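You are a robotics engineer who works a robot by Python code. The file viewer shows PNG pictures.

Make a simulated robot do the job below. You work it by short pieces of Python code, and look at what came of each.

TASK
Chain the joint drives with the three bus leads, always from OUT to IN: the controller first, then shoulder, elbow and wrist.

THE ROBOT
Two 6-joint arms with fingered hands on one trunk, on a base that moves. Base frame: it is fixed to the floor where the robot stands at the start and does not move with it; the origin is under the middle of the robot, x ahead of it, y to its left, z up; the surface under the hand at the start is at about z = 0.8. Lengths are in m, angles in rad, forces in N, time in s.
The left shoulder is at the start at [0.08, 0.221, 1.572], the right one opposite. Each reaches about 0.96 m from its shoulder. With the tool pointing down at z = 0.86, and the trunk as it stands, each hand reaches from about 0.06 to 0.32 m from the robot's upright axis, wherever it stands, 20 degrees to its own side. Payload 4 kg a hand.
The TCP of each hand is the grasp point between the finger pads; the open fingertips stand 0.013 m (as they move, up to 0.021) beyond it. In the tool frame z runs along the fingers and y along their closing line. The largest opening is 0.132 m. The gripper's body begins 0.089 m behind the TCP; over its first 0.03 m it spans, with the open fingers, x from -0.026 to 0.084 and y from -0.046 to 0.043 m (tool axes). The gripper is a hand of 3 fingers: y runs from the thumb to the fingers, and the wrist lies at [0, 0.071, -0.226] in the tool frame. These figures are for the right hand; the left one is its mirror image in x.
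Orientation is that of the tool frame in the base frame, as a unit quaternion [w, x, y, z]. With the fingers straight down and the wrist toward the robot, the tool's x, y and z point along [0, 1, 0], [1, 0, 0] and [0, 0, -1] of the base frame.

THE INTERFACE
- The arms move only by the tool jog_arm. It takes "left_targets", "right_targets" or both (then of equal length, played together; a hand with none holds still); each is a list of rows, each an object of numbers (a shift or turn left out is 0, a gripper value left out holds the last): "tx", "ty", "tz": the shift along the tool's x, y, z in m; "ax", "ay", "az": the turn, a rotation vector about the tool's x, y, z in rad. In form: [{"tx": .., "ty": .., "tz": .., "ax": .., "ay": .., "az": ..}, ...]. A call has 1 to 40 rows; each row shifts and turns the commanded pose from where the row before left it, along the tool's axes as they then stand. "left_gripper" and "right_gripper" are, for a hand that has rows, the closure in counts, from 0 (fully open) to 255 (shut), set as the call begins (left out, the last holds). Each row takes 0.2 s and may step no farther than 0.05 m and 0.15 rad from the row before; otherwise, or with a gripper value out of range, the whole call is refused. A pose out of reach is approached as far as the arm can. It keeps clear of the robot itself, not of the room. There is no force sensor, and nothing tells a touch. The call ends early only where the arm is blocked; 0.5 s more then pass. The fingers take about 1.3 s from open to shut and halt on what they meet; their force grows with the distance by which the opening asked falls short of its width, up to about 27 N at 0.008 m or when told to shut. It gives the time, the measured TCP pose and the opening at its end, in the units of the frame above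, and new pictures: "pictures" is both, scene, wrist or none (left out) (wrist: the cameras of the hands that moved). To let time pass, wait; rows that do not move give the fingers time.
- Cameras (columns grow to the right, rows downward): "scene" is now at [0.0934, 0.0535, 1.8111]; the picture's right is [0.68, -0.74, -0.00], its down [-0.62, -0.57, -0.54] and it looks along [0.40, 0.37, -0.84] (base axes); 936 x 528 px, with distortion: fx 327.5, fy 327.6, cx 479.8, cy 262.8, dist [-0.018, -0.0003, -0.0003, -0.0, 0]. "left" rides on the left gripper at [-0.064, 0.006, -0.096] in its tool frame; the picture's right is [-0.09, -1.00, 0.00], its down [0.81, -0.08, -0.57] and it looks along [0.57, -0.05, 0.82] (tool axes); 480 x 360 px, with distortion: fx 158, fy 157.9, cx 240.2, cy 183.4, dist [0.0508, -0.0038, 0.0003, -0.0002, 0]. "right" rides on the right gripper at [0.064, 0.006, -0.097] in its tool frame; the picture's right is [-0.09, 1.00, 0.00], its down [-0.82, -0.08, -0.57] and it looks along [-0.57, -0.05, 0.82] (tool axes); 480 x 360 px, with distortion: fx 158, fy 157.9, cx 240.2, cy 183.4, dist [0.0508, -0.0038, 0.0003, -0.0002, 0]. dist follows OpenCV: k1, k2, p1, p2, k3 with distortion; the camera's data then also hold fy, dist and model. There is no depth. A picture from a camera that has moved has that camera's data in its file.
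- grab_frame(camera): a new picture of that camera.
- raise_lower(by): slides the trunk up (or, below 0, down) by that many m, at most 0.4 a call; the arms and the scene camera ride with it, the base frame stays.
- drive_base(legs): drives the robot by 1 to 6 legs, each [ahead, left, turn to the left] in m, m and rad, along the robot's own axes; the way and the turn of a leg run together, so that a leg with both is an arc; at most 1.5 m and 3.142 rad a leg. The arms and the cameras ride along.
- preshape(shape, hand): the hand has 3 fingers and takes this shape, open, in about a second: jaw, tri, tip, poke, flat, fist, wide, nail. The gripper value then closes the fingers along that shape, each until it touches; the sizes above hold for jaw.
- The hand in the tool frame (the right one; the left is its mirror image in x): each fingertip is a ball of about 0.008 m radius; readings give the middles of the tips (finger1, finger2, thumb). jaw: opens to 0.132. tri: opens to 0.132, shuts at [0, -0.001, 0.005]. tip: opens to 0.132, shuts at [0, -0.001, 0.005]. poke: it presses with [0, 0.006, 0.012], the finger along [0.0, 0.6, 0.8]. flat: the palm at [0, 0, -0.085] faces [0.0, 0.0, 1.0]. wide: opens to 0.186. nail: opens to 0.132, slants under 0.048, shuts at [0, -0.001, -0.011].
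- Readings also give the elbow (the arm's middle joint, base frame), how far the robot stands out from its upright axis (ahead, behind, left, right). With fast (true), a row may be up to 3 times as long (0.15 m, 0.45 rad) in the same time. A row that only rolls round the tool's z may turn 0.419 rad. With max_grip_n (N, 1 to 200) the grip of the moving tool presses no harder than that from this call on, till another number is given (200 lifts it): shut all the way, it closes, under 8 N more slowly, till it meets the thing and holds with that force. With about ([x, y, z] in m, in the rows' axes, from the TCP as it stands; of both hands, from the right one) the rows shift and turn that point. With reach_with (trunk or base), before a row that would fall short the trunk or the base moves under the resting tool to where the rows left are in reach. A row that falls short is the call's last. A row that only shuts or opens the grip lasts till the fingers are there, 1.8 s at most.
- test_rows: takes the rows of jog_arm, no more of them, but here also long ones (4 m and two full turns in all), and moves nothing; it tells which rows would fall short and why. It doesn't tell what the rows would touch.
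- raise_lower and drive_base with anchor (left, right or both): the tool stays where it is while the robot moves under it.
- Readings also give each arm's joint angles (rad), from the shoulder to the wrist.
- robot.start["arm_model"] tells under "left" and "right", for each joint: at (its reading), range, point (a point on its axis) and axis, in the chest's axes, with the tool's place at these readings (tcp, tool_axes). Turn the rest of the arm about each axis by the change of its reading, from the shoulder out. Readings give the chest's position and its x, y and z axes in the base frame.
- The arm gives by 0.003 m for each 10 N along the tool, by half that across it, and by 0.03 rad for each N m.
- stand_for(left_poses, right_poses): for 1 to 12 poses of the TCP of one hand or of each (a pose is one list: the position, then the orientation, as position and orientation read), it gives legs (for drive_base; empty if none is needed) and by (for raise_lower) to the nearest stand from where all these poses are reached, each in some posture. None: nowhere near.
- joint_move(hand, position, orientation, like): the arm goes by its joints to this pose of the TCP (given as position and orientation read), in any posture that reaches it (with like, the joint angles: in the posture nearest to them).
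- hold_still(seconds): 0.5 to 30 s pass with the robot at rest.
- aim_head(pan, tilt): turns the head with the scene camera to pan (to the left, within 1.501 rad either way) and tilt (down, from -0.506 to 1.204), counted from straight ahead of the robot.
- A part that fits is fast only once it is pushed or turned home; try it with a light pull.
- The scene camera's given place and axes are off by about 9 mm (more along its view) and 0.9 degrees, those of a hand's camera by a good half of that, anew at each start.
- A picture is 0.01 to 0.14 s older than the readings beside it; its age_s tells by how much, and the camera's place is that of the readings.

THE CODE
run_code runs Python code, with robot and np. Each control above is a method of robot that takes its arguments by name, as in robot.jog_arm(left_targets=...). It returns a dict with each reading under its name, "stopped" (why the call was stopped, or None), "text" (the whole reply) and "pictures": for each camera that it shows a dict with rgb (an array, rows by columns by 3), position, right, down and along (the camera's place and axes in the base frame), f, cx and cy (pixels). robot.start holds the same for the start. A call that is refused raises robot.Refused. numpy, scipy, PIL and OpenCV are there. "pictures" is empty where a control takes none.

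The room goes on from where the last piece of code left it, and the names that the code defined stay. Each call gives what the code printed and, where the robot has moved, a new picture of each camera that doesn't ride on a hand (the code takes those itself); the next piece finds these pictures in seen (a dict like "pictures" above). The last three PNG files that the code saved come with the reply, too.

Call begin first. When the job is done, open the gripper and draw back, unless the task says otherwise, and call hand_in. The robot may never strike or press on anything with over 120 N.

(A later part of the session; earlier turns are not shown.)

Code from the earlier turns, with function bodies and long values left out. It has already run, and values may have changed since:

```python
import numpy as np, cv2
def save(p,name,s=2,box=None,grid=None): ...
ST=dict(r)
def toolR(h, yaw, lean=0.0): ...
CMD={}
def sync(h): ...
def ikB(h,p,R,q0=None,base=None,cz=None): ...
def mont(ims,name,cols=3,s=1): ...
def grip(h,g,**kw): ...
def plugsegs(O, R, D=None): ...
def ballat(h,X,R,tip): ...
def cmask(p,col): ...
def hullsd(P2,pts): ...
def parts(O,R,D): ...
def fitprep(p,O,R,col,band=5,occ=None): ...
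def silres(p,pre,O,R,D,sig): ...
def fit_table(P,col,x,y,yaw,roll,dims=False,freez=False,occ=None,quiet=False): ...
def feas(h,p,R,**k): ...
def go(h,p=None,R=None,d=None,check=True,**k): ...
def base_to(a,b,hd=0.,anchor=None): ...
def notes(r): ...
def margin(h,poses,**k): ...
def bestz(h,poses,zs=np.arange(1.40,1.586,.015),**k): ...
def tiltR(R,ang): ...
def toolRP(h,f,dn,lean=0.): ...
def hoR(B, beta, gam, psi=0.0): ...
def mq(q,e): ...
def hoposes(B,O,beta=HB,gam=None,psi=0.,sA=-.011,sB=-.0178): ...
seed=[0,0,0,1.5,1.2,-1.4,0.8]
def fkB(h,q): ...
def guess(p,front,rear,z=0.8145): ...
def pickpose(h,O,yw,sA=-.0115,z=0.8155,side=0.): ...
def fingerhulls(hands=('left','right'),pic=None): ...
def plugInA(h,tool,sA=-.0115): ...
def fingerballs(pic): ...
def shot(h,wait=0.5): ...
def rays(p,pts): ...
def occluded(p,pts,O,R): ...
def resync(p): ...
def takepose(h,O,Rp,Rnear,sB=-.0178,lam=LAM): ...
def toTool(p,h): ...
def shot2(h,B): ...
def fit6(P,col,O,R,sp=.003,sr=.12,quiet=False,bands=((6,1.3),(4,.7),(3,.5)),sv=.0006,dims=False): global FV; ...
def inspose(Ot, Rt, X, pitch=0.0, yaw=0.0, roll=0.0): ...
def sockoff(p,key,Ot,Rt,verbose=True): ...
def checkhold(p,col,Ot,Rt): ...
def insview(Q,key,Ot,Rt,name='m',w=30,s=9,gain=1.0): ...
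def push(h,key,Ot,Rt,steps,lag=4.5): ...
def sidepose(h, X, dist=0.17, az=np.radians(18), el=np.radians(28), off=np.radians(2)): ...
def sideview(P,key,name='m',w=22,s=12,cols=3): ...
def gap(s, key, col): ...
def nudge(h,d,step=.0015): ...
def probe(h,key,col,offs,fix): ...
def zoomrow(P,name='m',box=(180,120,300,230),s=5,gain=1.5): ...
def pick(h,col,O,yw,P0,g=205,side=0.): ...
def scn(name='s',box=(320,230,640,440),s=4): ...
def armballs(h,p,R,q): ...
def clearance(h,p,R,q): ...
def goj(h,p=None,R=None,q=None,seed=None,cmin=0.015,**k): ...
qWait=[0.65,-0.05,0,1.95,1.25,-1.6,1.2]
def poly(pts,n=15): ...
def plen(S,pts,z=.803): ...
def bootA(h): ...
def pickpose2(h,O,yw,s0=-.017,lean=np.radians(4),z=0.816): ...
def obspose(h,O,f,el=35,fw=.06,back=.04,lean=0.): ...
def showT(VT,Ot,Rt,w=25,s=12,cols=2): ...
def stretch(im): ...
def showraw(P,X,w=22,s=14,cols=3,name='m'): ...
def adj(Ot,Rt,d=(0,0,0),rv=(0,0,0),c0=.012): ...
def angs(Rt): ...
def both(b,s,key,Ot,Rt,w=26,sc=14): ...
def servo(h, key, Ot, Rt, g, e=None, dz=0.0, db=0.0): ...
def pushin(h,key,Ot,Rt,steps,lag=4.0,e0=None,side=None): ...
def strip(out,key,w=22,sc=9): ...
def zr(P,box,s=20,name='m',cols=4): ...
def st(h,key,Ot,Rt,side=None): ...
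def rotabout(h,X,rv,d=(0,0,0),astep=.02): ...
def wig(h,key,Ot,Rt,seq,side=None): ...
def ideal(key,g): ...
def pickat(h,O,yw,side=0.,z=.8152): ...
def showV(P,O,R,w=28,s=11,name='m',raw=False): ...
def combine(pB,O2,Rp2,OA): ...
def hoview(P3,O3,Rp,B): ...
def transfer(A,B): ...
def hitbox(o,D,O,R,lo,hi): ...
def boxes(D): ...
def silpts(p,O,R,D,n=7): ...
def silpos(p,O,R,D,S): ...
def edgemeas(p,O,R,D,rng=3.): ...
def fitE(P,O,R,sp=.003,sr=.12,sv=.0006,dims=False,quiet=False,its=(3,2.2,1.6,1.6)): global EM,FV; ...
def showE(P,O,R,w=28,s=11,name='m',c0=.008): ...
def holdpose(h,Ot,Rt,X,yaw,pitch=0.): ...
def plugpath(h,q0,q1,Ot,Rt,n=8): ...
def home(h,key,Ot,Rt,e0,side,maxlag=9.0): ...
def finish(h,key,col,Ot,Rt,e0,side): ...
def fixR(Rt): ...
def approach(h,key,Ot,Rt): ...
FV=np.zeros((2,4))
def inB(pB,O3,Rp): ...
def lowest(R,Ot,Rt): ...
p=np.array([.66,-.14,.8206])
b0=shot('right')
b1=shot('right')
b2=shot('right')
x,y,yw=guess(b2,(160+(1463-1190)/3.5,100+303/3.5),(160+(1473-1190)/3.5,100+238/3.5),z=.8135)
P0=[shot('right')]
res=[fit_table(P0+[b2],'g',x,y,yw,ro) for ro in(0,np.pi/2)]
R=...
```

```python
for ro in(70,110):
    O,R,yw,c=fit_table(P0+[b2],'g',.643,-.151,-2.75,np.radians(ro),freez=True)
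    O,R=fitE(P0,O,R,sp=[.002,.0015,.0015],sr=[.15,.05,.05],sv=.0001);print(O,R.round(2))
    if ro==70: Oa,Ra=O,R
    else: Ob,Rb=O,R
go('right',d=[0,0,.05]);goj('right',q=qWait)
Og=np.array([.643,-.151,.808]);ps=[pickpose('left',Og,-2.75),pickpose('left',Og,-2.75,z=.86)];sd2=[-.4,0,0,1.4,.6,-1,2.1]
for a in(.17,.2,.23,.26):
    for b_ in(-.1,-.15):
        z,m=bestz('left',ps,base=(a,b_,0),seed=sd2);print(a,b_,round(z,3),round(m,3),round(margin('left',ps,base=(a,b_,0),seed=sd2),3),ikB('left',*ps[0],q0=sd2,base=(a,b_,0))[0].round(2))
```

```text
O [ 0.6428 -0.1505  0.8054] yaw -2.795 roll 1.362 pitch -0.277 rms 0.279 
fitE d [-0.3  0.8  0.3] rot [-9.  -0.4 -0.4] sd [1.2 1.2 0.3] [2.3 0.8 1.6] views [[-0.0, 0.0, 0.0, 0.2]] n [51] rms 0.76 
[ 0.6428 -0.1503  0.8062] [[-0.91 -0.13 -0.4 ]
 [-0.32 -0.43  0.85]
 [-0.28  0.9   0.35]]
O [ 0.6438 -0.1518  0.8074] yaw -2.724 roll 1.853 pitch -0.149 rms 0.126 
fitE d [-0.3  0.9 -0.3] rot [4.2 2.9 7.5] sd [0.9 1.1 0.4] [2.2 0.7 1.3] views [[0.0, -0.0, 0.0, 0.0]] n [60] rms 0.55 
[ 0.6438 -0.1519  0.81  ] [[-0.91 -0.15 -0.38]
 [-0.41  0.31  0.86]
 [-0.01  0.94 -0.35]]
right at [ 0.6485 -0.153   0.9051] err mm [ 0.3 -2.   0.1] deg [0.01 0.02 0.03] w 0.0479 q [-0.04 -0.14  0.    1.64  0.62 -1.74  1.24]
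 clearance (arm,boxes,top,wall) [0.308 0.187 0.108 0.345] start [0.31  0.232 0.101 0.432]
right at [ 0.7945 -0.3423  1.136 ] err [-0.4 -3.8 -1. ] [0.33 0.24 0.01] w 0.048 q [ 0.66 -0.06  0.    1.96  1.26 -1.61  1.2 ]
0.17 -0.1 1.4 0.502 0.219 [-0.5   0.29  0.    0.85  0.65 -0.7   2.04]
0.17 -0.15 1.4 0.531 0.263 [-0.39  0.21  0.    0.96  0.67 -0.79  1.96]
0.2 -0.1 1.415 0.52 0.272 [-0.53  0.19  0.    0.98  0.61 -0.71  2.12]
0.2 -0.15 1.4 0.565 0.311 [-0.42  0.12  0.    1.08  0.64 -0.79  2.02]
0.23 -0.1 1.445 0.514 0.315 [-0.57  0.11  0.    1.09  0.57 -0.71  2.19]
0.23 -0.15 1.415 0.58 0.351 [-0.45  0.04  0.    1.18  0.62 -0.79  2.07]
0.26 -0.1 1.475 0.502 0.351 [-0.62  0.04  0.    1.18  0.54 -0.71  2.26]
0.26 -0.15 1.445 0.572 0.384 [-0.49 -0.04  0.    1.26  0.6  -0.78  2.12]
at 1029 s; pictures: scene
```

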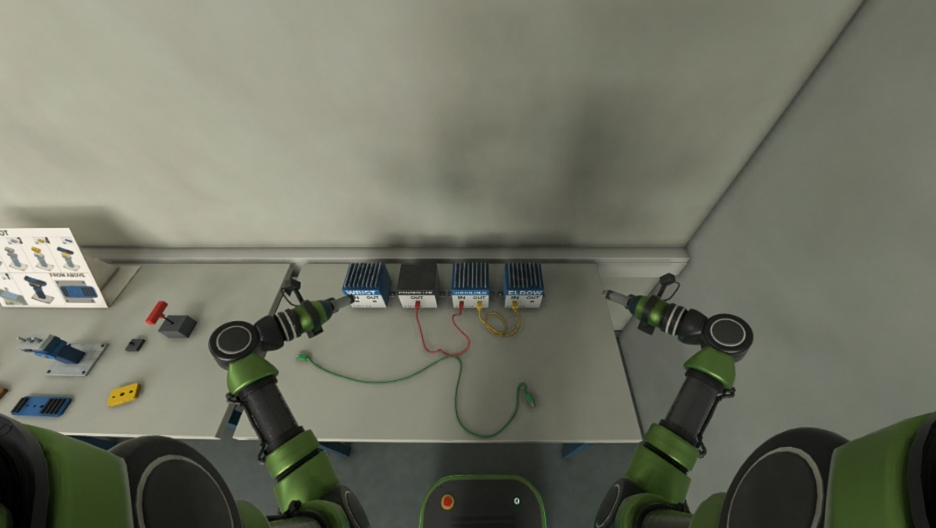

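```python
base_to(.20,-.12,0)
grip('left',200)
yw=np.arctan2(Rb[1,0],Rb[0,0])
goj('left',*pickpose('left',Ob,yw,z=.91),seed=sd2)
go('left',*pickpose('left',Ob,yw,z=.855))
P0=[shot('left')];resync(P0[0]);save(P0[0],'l',s=2)
O,R,yw,c=fit_table(P0,'g',Ob[0],Ob[1],yw,np.radians(108))
O,R=fitE(P0,O,R,sp=[.002,.001,.002],sr=[.15,.1,.05],sv=.0001);print(O,R.round(2));showE(P0,O,R,s=14)
```

```text
base [ 0.2043 -0.1137  0.0047]
left grip 200 w 0.0282 [[-0.0127, 0.0218, 0.0049], [0.0118, 0.0204, 0.0056], [0.0001, -0.0225, 0.0043]]
 clearance (arm,boxes,top,wall) [0.245 0.203 0.104 0.369] start [0.319 0.277 0.317 0.414]
left at [ 0.6538 -0.1475  0.9124] err [-0.3 -0.8  2.4] [ 0.2   0.08 -0.02] w 0.0283 q [-0.52  0.04  0.    1.47  0.44 -1.    2.37]
left at [ 0.6545 -0.1451  0.8563] err mm [0.4 1.6 1.3] deg [ 0.2   0.08 -0.02] w 0.0283 q [-0.51  0.08  0.    1.26  0.5  -0.84  2.26]
O [ 0.6426 -0.1521  0.8084] yaw -2.723 roll 1.885 pitch 0.000 rms 0.107 
fitE d [0.5 0.4 0.1] rot [ 3.4 -0.4  0.8] sd [0.5 0.9 0.3] [2.1 0.8 1.4] views [[-0.0, 0.0, 0.0, -0.1]] n [59] rms 0.64 
[ 0.642  -0.152   0.8089] [[-0.92 -0.13 -0.37]
 [-0.4   0.34  0.85]
 [ 0.01  0.93 -0.36]]
at 1038 s; pictures: scene, l.png, m.png
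```

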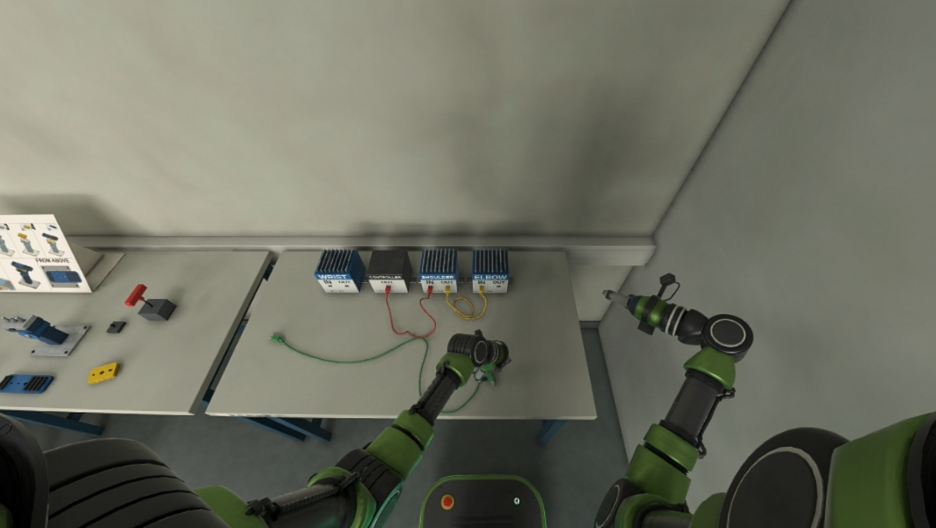

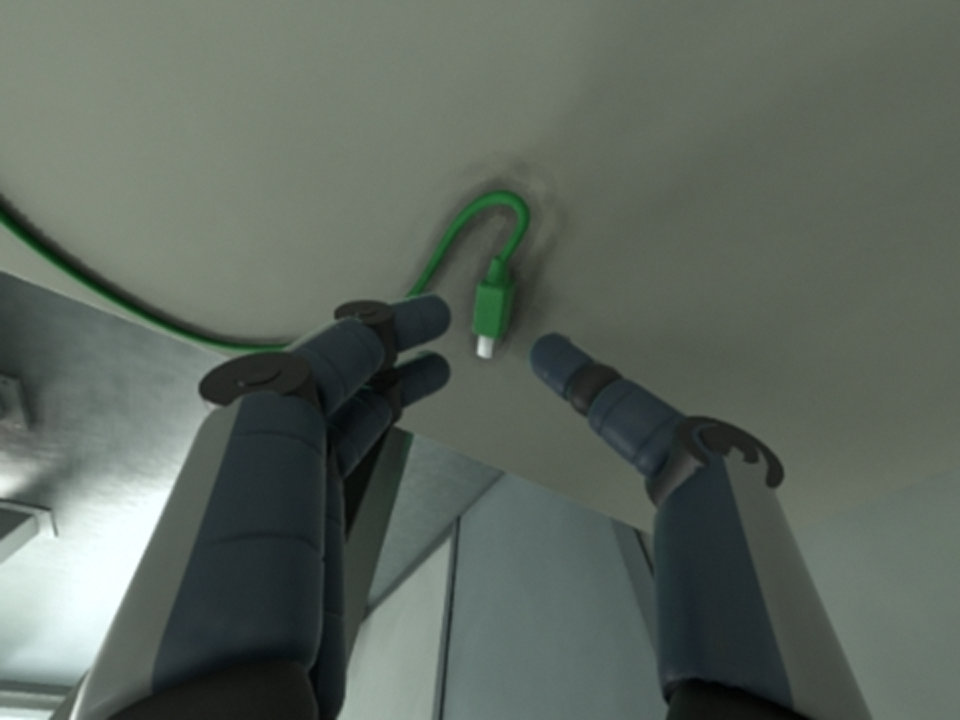

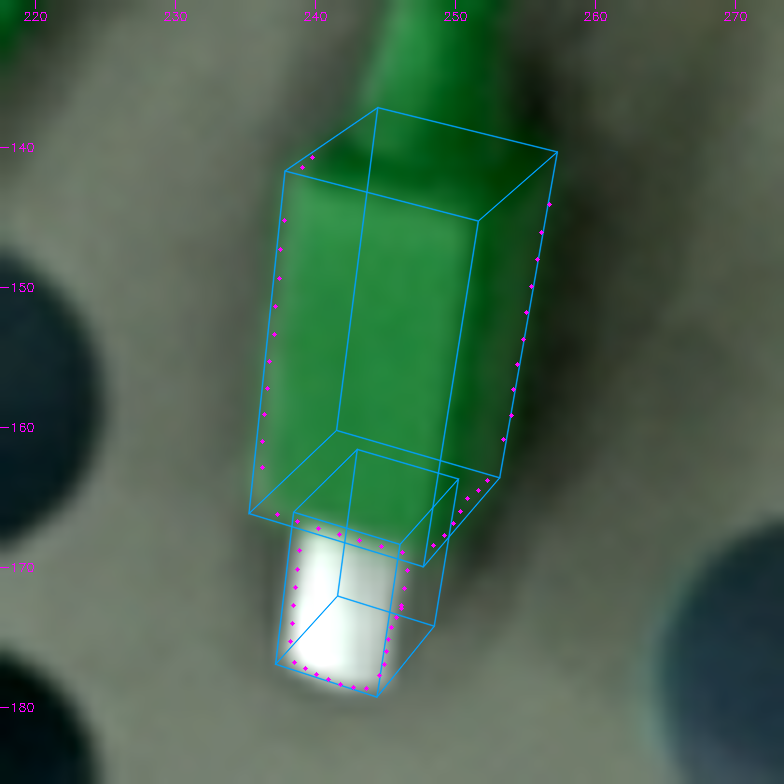

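```python
yw=np.arctan2(R[1,0],R[0,0])
grip('left',205)
p,Rg=pickpose('left',O,yw);go('left',p+[0,0,.018],Rg)
P1=[shot('left')];resync(P1[0])
O,R=fitE(P1,O,R,sp=[.002,.001,.002],sr=[.05,.05,.03],sv=.0001);yw=np.arctan2(R[1,0],R[0,0]);print(O,yw)
P=pickat('left',O,yw,z=.815)
```

```text
left grip 205 w 0.0244 [[-0.0125, 0.0206, 0.0054], [0.0127, 0.0198, 0.0052], [-0.001, -0.0224, 0.0039]]
left at [ 0.6515 -0.1461  0.833 ] err mm [-0.8  0.9 -0.5] deg [-0.15  0.2   0.09] w 0.0253 q [-0.51  0.11  0.    1.15  0.56 -0.78  2.18]
fitE d [ 0.5  0.2 -0.4] rot [0.  0.6 0.1] sd [0.6 0.9 0.3] [1.6 0.6 1. ] views [[-0.0, -0.0, 0.0, -0.1]] n [58] rms 0.56 
[ 0.6417 -0.1525  0.8093] -2.725360678784922
left at [ 0.6516 -0.1478  0.8153] err mm [-0.4 -0.4  0.3] deg [ 0.32 -0.37 -0.06] w 0.0253 q [-0.52  0.13  0.    1.07  0.58 -0.72  2.16]
left grip 255 w 0.0136 [[-0.0122, 0.0136, 0.0044], [0.012, 0.0125, 0.0036], [-0.0002, -0.0143, 0.0033]]
left at [ 0.6545 -0.1485  0.8318] err mm [ 2.5 -1.1  1.8] deg [ 0.33 -0.48  0.19] w 0.0134 q [-0.52  0.11  0.    1.14  0.54 -0.76  2.2 ]
[[-0.0122, 0.0136, 0.0044], [0.012, 0.0125, 0.0036], [-0.0002, -0.0143, 0.0033]]
at 1046 s; pictures: scene, m.png
```

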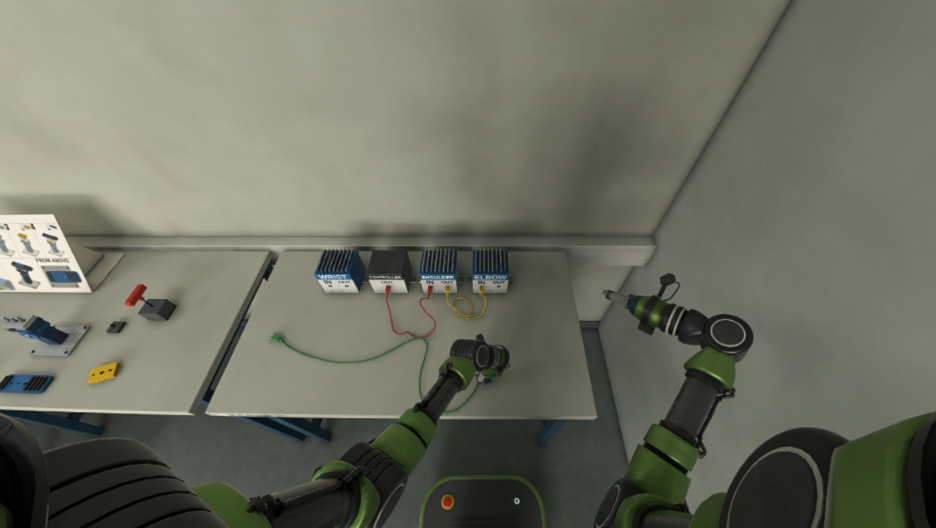

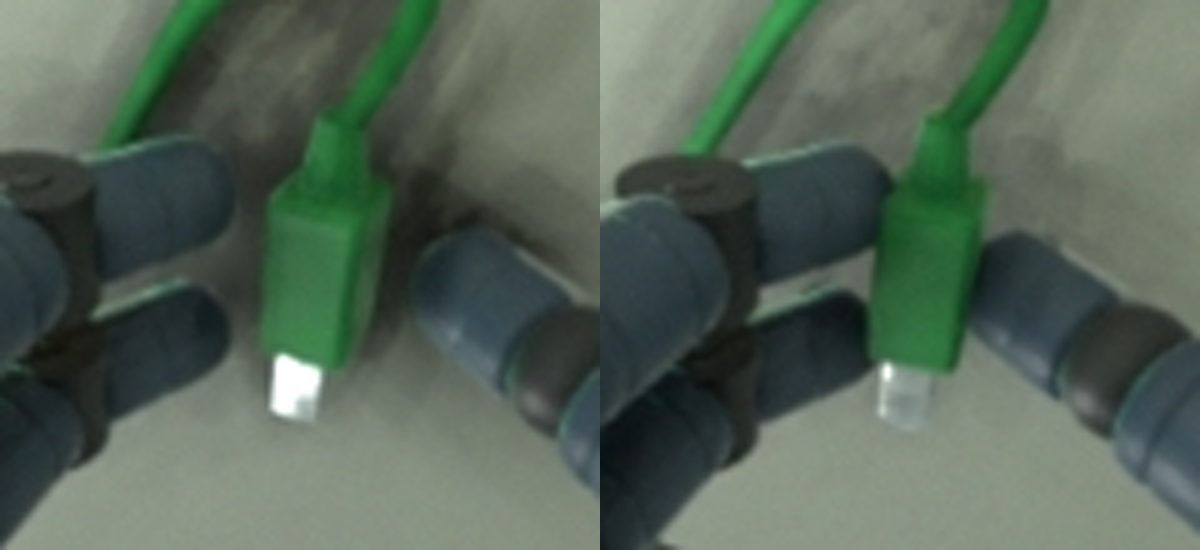

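```python
go('left',d=[0,0,.04])
f,HP=hoposes('right',np.array([.66,-.125,.938]),beta=np.radians(10),gam=np.radians(58))
goj('left',*HP['left'],seed=seed,dq=.06)
grip('right',170)
pB,RB_=HP['right']
goj('right',pB-RB_[:,2]*.09,RB_,seed=seed)
go('right',pB-RB_[:,2]*.055,RB_)
P=list(shot2('left','right'));resync(P[0]);resync(P[1])
O,Rp=plugInA('left',P[1]['tool']);O,Rp=fitE(P,O,Rp,sv=[.001,.0003])
showE(P,O,Rp,s=12);mont([cv2.resize(p['rgb'],None,fx=2,fy=2) for p in P],'l',cols=2)
```

```text
left at [ 0.655  -0.1479  0.8724] err mm [ 2.9 -0.5  2.4] deg [ 0.21 -0.48 -0.06] w 0.0134 q [-0.52  0.07  0.    1.32  0.48 -0.88  2.29]
 clearance (arm,boxes,top,wall) [0.27  0.21  0.046 0.412] start [0.262 0.222 0.067 0.429]
left at [ 0.672  -0.1196  0.944 ] err [ 1.8 -0.1  0.7] [ 0.1  -0.31 -0.13] w 0.0135 q [ 0.01  0.17  0.    0.88  1.67 -1.67  0.88]
right grip 170 w 0.0435 [[0.0118, 0.0303, 0.0058], [-0.0122, 0.0299, 0.0054], [-0.0006, -0.031, 0.0049]]
 clearance (arm,boxes,top,wall) [0.027 0.173 0.203 0.304] start [0.321 0.356 0.318 0.413]
right at [ 0.7108 -0.1658  1.0183] err [-1.2  2.6  0.7] [-0.04 -0.17  0.17] w 0.0437 q [-0.01  0.39  0.    1.09  1.23 -1.88  1.65]
right at [ 0.698  -0.1527  0.9927] err mm [-1.2 -0.4  3.4] deg [ 0.22 -0.21  0.26] w 0.0437 q [-0.04  0.37  0.    1.03  1.22 -1.82  1.58]
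fitE d [-1.4 -3.5  1.3] rot [ 3.1  0.6 -1.5] sd [0.7 0.8 0.4] [1.8 0.4 0.8] views [[0.7, -0.3, -1.1, -0.1], [-0.0, 0.1, 0.1, 0.1]] n [26, 43] rms 0.48
at 1058 s; pictures: scene, m.png, l.png
```

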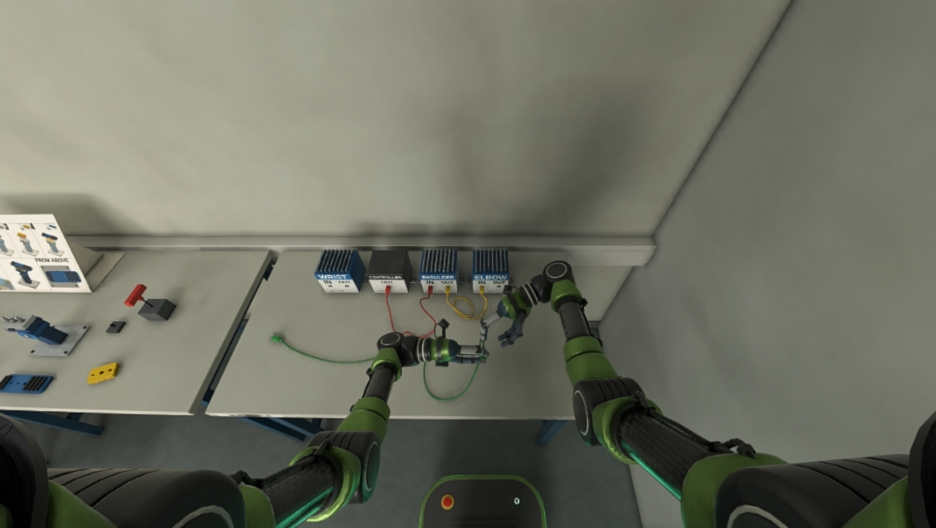

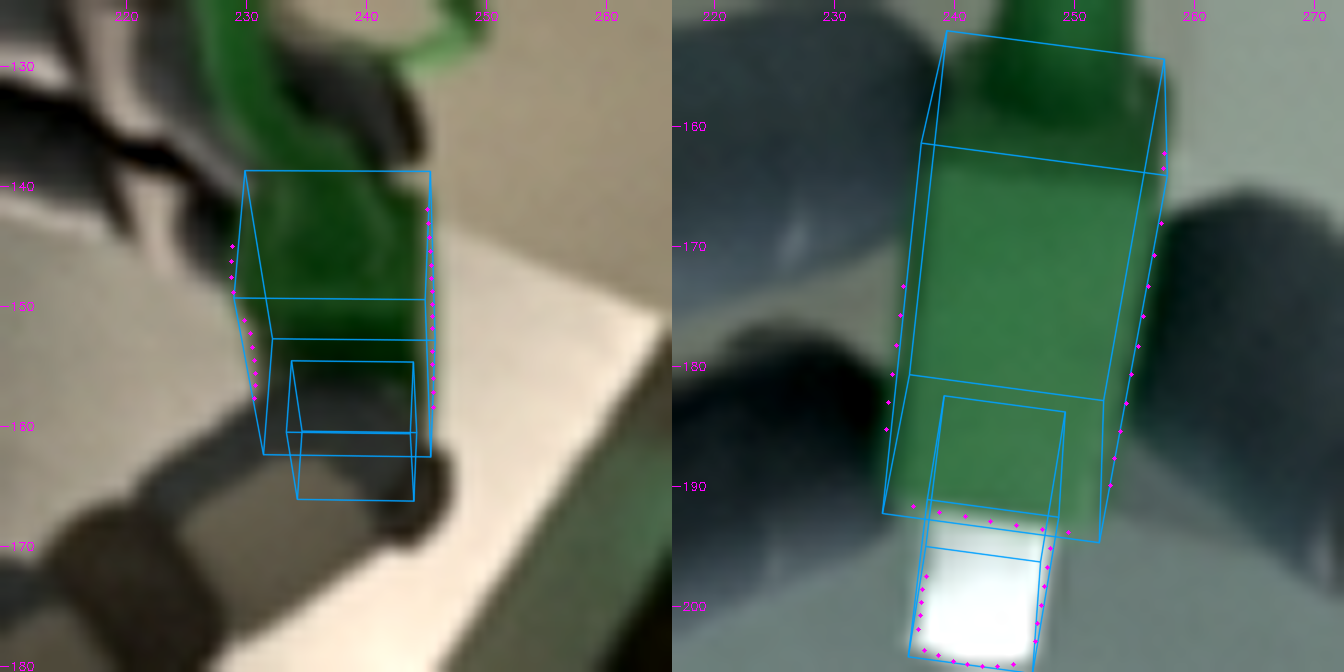

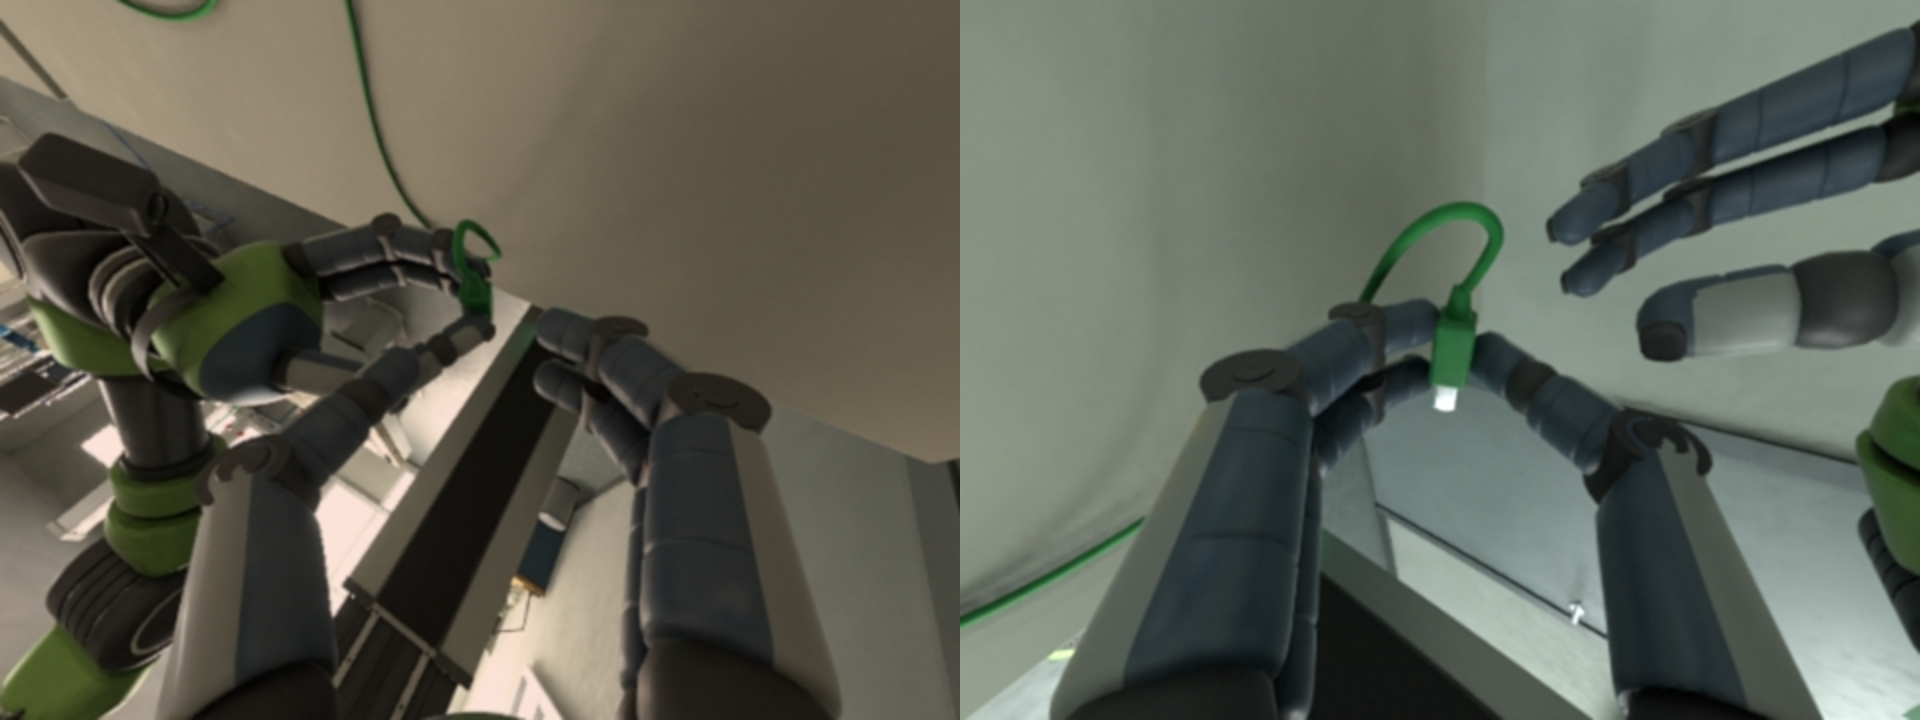

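```python
O3=O+FV[0][:3]
pT,RT=takepose('right',O3,Rp,HP['right'][1],lam=np.radians(24),sB=-.0205)
O3=O3-Rp[:,2]*np.sign(Rp[:,2]@RT[:,2])*.0012
pT,RT=takepose('right',O3,Rp,HP['right'][1],lam=np.radians(24),sB=-.0205);pT=pT-RT[:,2]*.0005
go('right',pT-RT[:,2]*.024,RT,step=.01,quiet=True);grip('right',198)
p_=shot('right');resync(p_)
go('right',pT-RT[:,2]*.008,RT,step=.006,quiet=True);p2=shot('right');resync(p2)
go('right',pT,RT,step=.004)
P3=list(shot2('left','right'));hoview(P3,O3,Rp,'right');print((P3[0]['tool'][0]-pT)@RT*1000);Ot,Rt=inB(P3[0],O3,Rp)
FV=np.zeros((3,4));EM=[[],[],[]];showE([p_,p2,P3[0]],O3,Rp,w=22,s=14,c0=.02,name='raw')
```

```text
right grip 198 w 0.0289 [[0.0124, 0.0224, 0.0046], [-0.0114, 0.0228, 0.0045], [-0.0005, -0.0233, 0.004]]
right at [ 0.6834 -0.1275  0.9477] err mm [-0.5 -0.6 -0.2] deg [ 0.25 -0.05 -0.09] w 0.0292 q [-0.12  0.25  0.    1.14  1.14 -1.62  1.57]
[-0.7767  0.27   -0.2985]
[-0.018  -0.001   0.0138] lean 24.0 yaw -0.8 roll -1.6 axis z at x=0: 0.0058
at 1064 s; pictures: scene, m.png, raw.png
```

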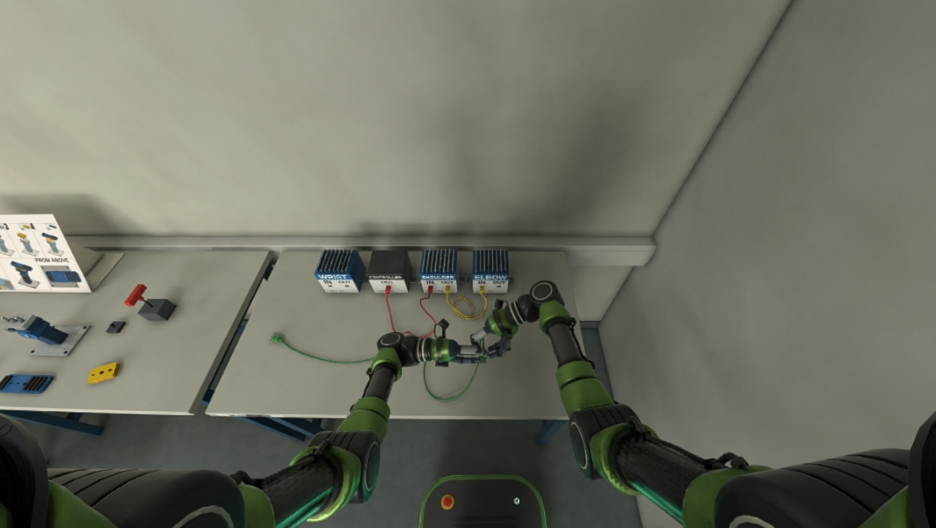

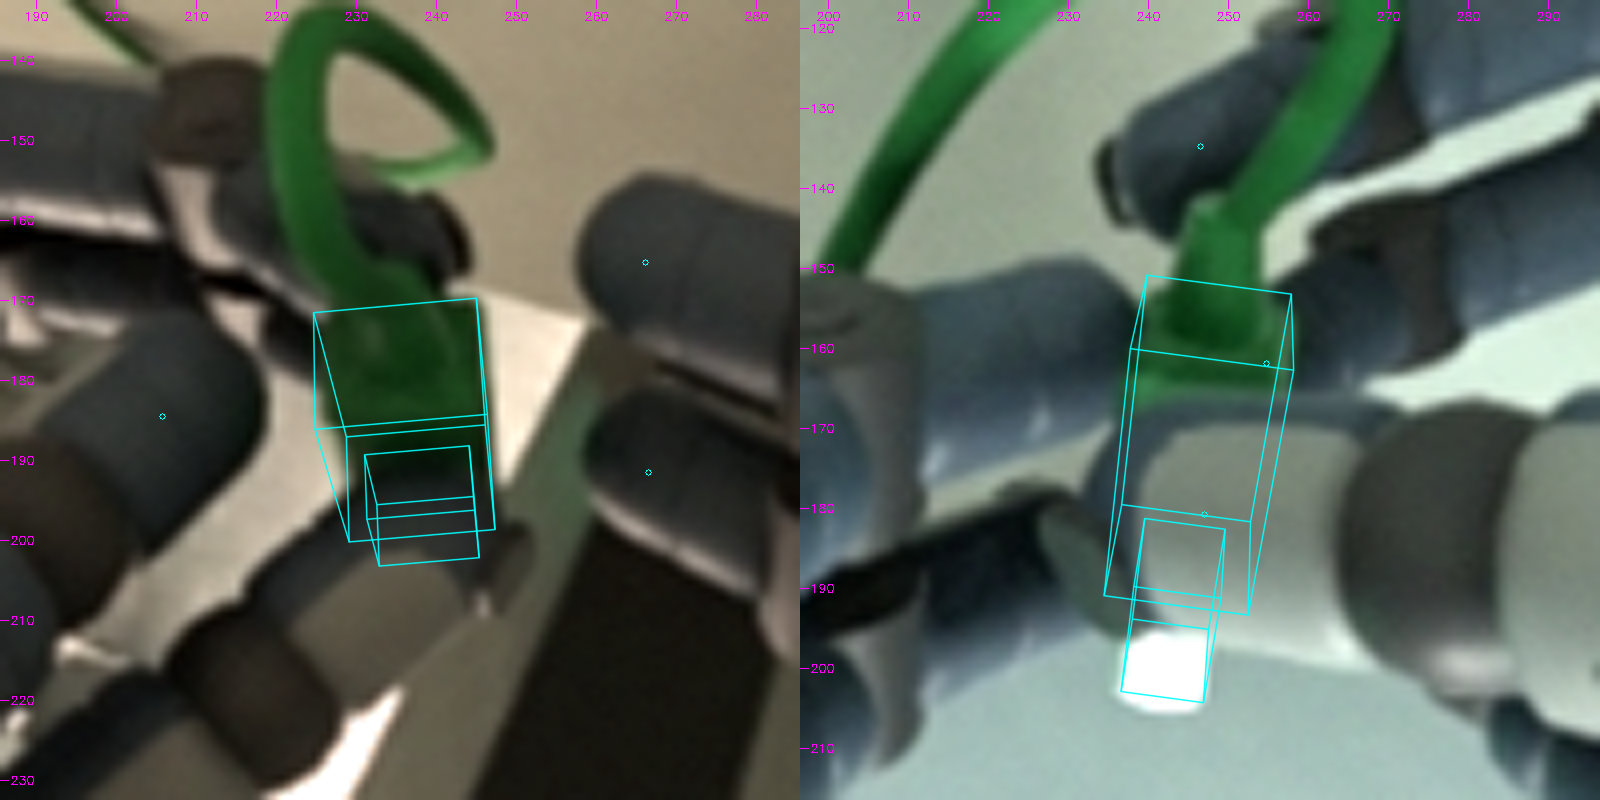

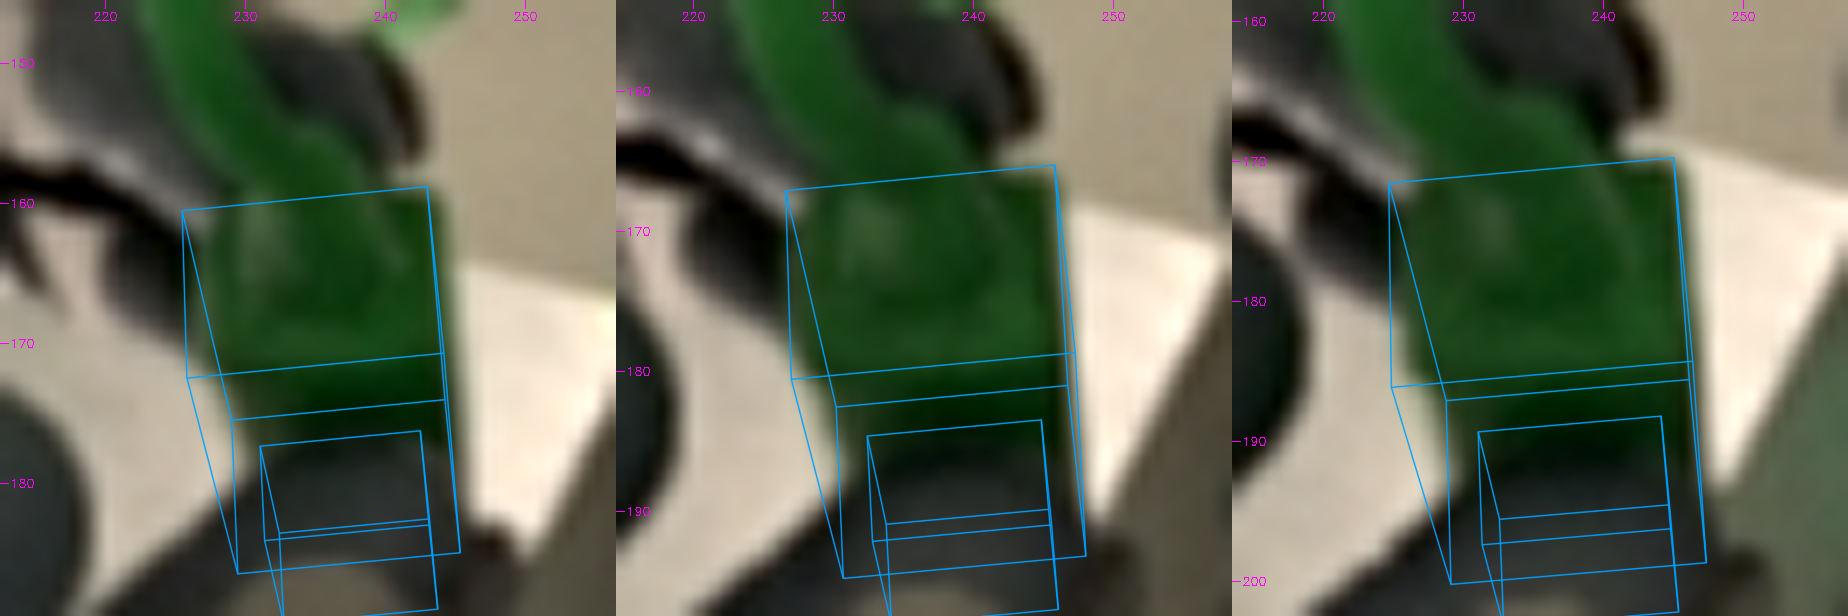

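```python
nudge('right',RT[:,2]*.0006+Rp[:,0]*.0005)
grip('right',215);grip('right',255,max_grip_n=12)
P3=list(shot2('left','right'));Ot,Rt=inB(P3[0],O3,Rp);hoview(P3,O3,Rp,'right');print(ST['right_fingertips'],ST['left_fingertips'])
```

```text
right grip 215 w 0.0201 [[0.0123, 0.0182, 0.0043], [-0.012, 0.0197, 0.0061], [-0.0003, -0.0202, 0.0056]]
right grip 255 w 0.0111 [[0.0119, 0.0122, 0.005], [-0.0109, 0.0136, 0.0053], [0.0004, -0.0141, 0.0044]]
[-0.0175  0.0005  0.012 ] lean 23.8 yaw -0.9 roll -1.7 axis z at x=0: 0.0042
[[0.0119, 0.0122, 0.005], [-0.0109, 0.0136, 0.0053], [0.0004, -0.0141, 0.0044]] [[-0.012, 0.012, 0.005], [0.0118, 0.0125, 0.0043], [0.0004, -0.0144, 0.005]]
at 1068 s; pictures: scene, m.png
```

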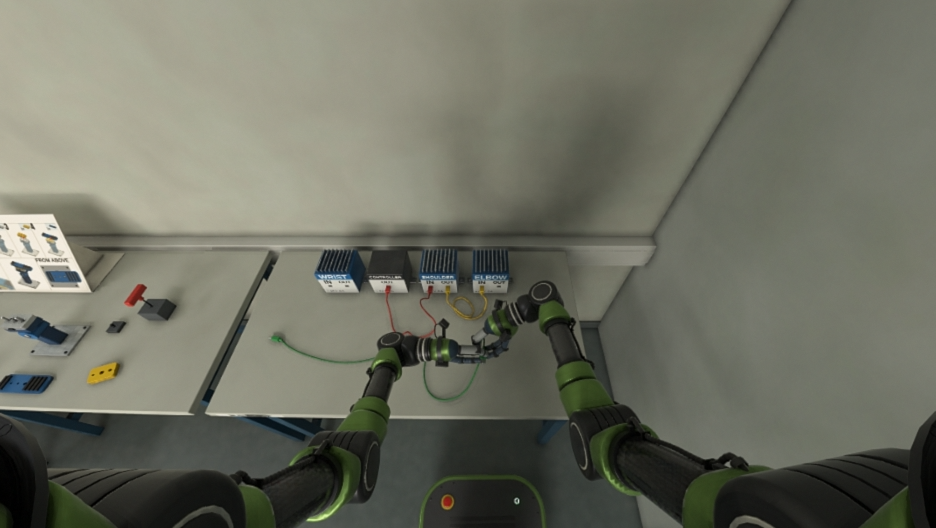

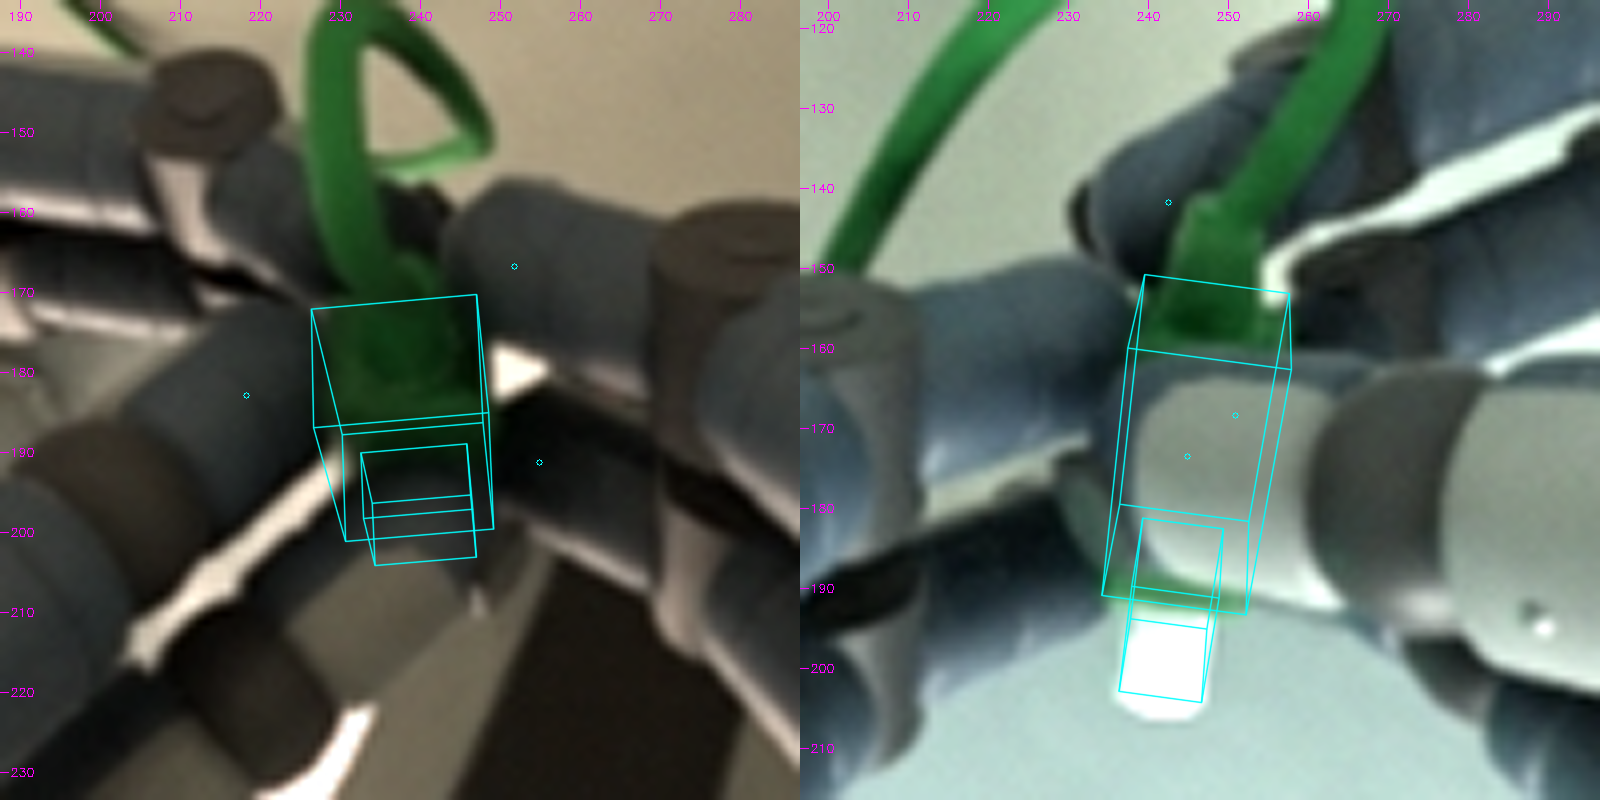

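```python
grip('left',222);pa=shot('right');print(ST['right_fingertips'])
grip('left',190);pb=shot('right');print(ST['right_fingertips'])
zr([P3[0],pa,pb],(205,145,275,215),s=8,cols=3)
```

```text
left grip 222 w 0.0153 [[-0.0125, 0.0151, 0.0049], [0.0124, 0.0152, 0.0057], [0.0009, -0.0169, 0.0041]]
[[0.012, 0.0121, 0.0042], [-0.0109, 0.0136, 0.0053], [-0.0007, -0.0134, 0.0042]]
left grip 190 w 0.0342 [[-0.0118, 0.0248, 0.0052], [0.0113, 0.024, 0.0044], [0.0006, -0.0258, 0.0037]]
[[0.012, 0.0121, 0.0042], [-0.0109, 0.0136, 0.0053], [-0.0007, -0.0134, 0.0042]]
at 1071 s; pictures: scene, m.png
```

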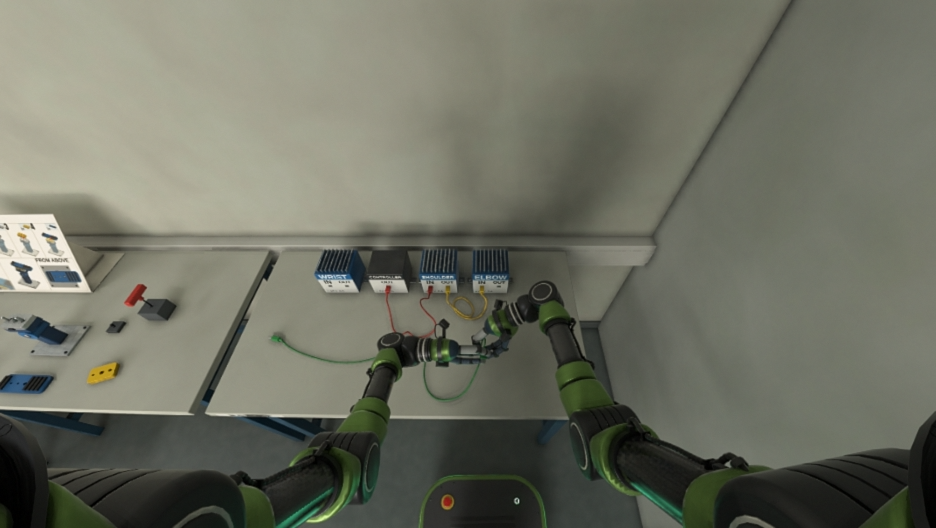

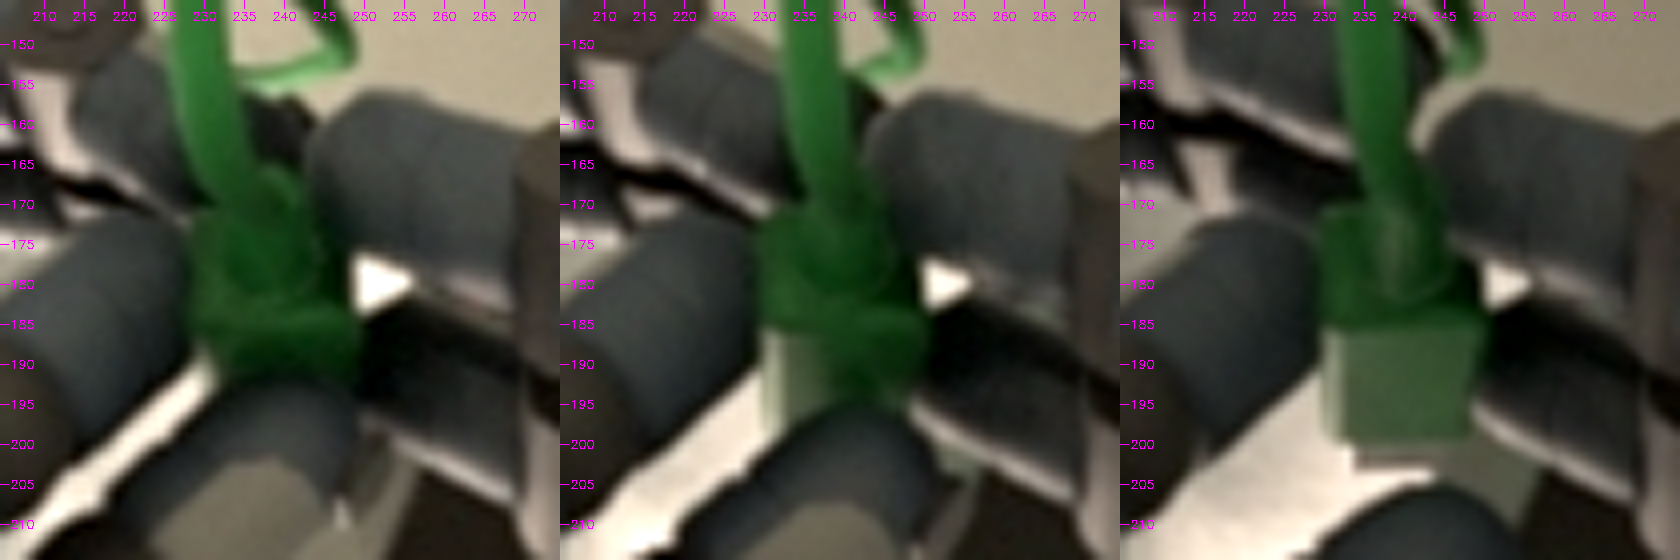

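```python
sync('left');R=CMD['left'][1];go('left',d=-R[:,2]*.03,step=.008)
grip('right',255,max_grip_n=18);grip('right',255,max_grip_n=200)
P4=list(shot2('left','right'))
go('left',d=Rp[:,0]*.05);P5=list(shot2('left','right'));print(ST['right_fingertips'])
VT=[toTool(P5[0],'right'),toTool(P4[1],'right'),toTool(P5[1],'right')]
O_,R_=adj(Ot,Rt,(1.2,-1,0),(0,0,4));print(O_,angs(R_))
O_,R_=fit6(VT,'g',O_,R_,sv=[.0001,.0012,.0012],sr=.07,sp=.002);print(O_,angs(R_))
O1,R1=fitE(VT,O_,R_,sv=[.0001,.0012,.0012],sr=.04,sp=.001);print(O1,angs(R1))
showE(VT,O1,R1,c0=.004);showraw(VT,O1-R1[:,0]*.004,w=28,s=11,name='raw')
```

```text
left at [ 0.6706 -0.0948  0.9588] err mm [ 1.8 -0.5 -1.4] deg [0. 0. 0.] w 0.0342 q [ 0.08  0.12  0.    0.99  1.65 -1.72  0.95]
right grip 255 w 0.0112 [[0.0116, 0.0112, 0.0048], [-0.0109, 0.0136, 0.0053], [-0.0006, -0.0134, 0.0026]]
right grip 255 w 0.0113 [[0.0116, 0.0112, 0.0048], [-0.0109, 0.0136, 0.0053], [-0.0003, -0.0119, 0.0034]]
left at [ 0.6209 -0.0944  0.9508] err mm [ 1.3 -1.5 -0.7] deg [ 0.08 -0.02 -0.26] w 0.0342 q [ 0.09 -0.    0.    1.12  1.64 -1.74  0.94]
[[0.0116, 0.0112, 0.0048], [-0.0124, 0.0144, 0.0047], [-0.0003, -0.0119, 0.0034]]
[-0.0186  0.0007  0.0124] lean 23.7 yaw -5.3 roll -3.3
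fit6 d(f,w,t) mm [-1.1 -1.6  0.5] rot deg [-2.5 -0.1 -8. ] sd [0.7 0.2 0.4] [1.2 0.3 0.9] views [[0.0, 0.0, 0.0, -0.1], [-0.6, 0.5, -0.0, -0.3], [-0.5, -1.4, -1.5, 0.4]] rms 0.146 
[-0.0175  0.0045  0.0127] lean 24.2 yaw 3.5 roll -2.3
fitE d [ 0.3  1.8 -0.5] rot [-0.2  0.2  8.9] sd [0.6 0.3 0.4] [1.8 0.6 0.9] views [[-0.0, -0.0, -0.0, 0.0], [0.4, -0.4, -0.4, -0.1], [-1.2, -0.8, -0.2, 0.2]] n [24, 32, 38] rms 0.84 
[-0.0181  0.0009  0.0121] lean 23.3 yaw -6.2 roll -6.1
at 1076 s; pictures: scene, m.png, raw.png
```

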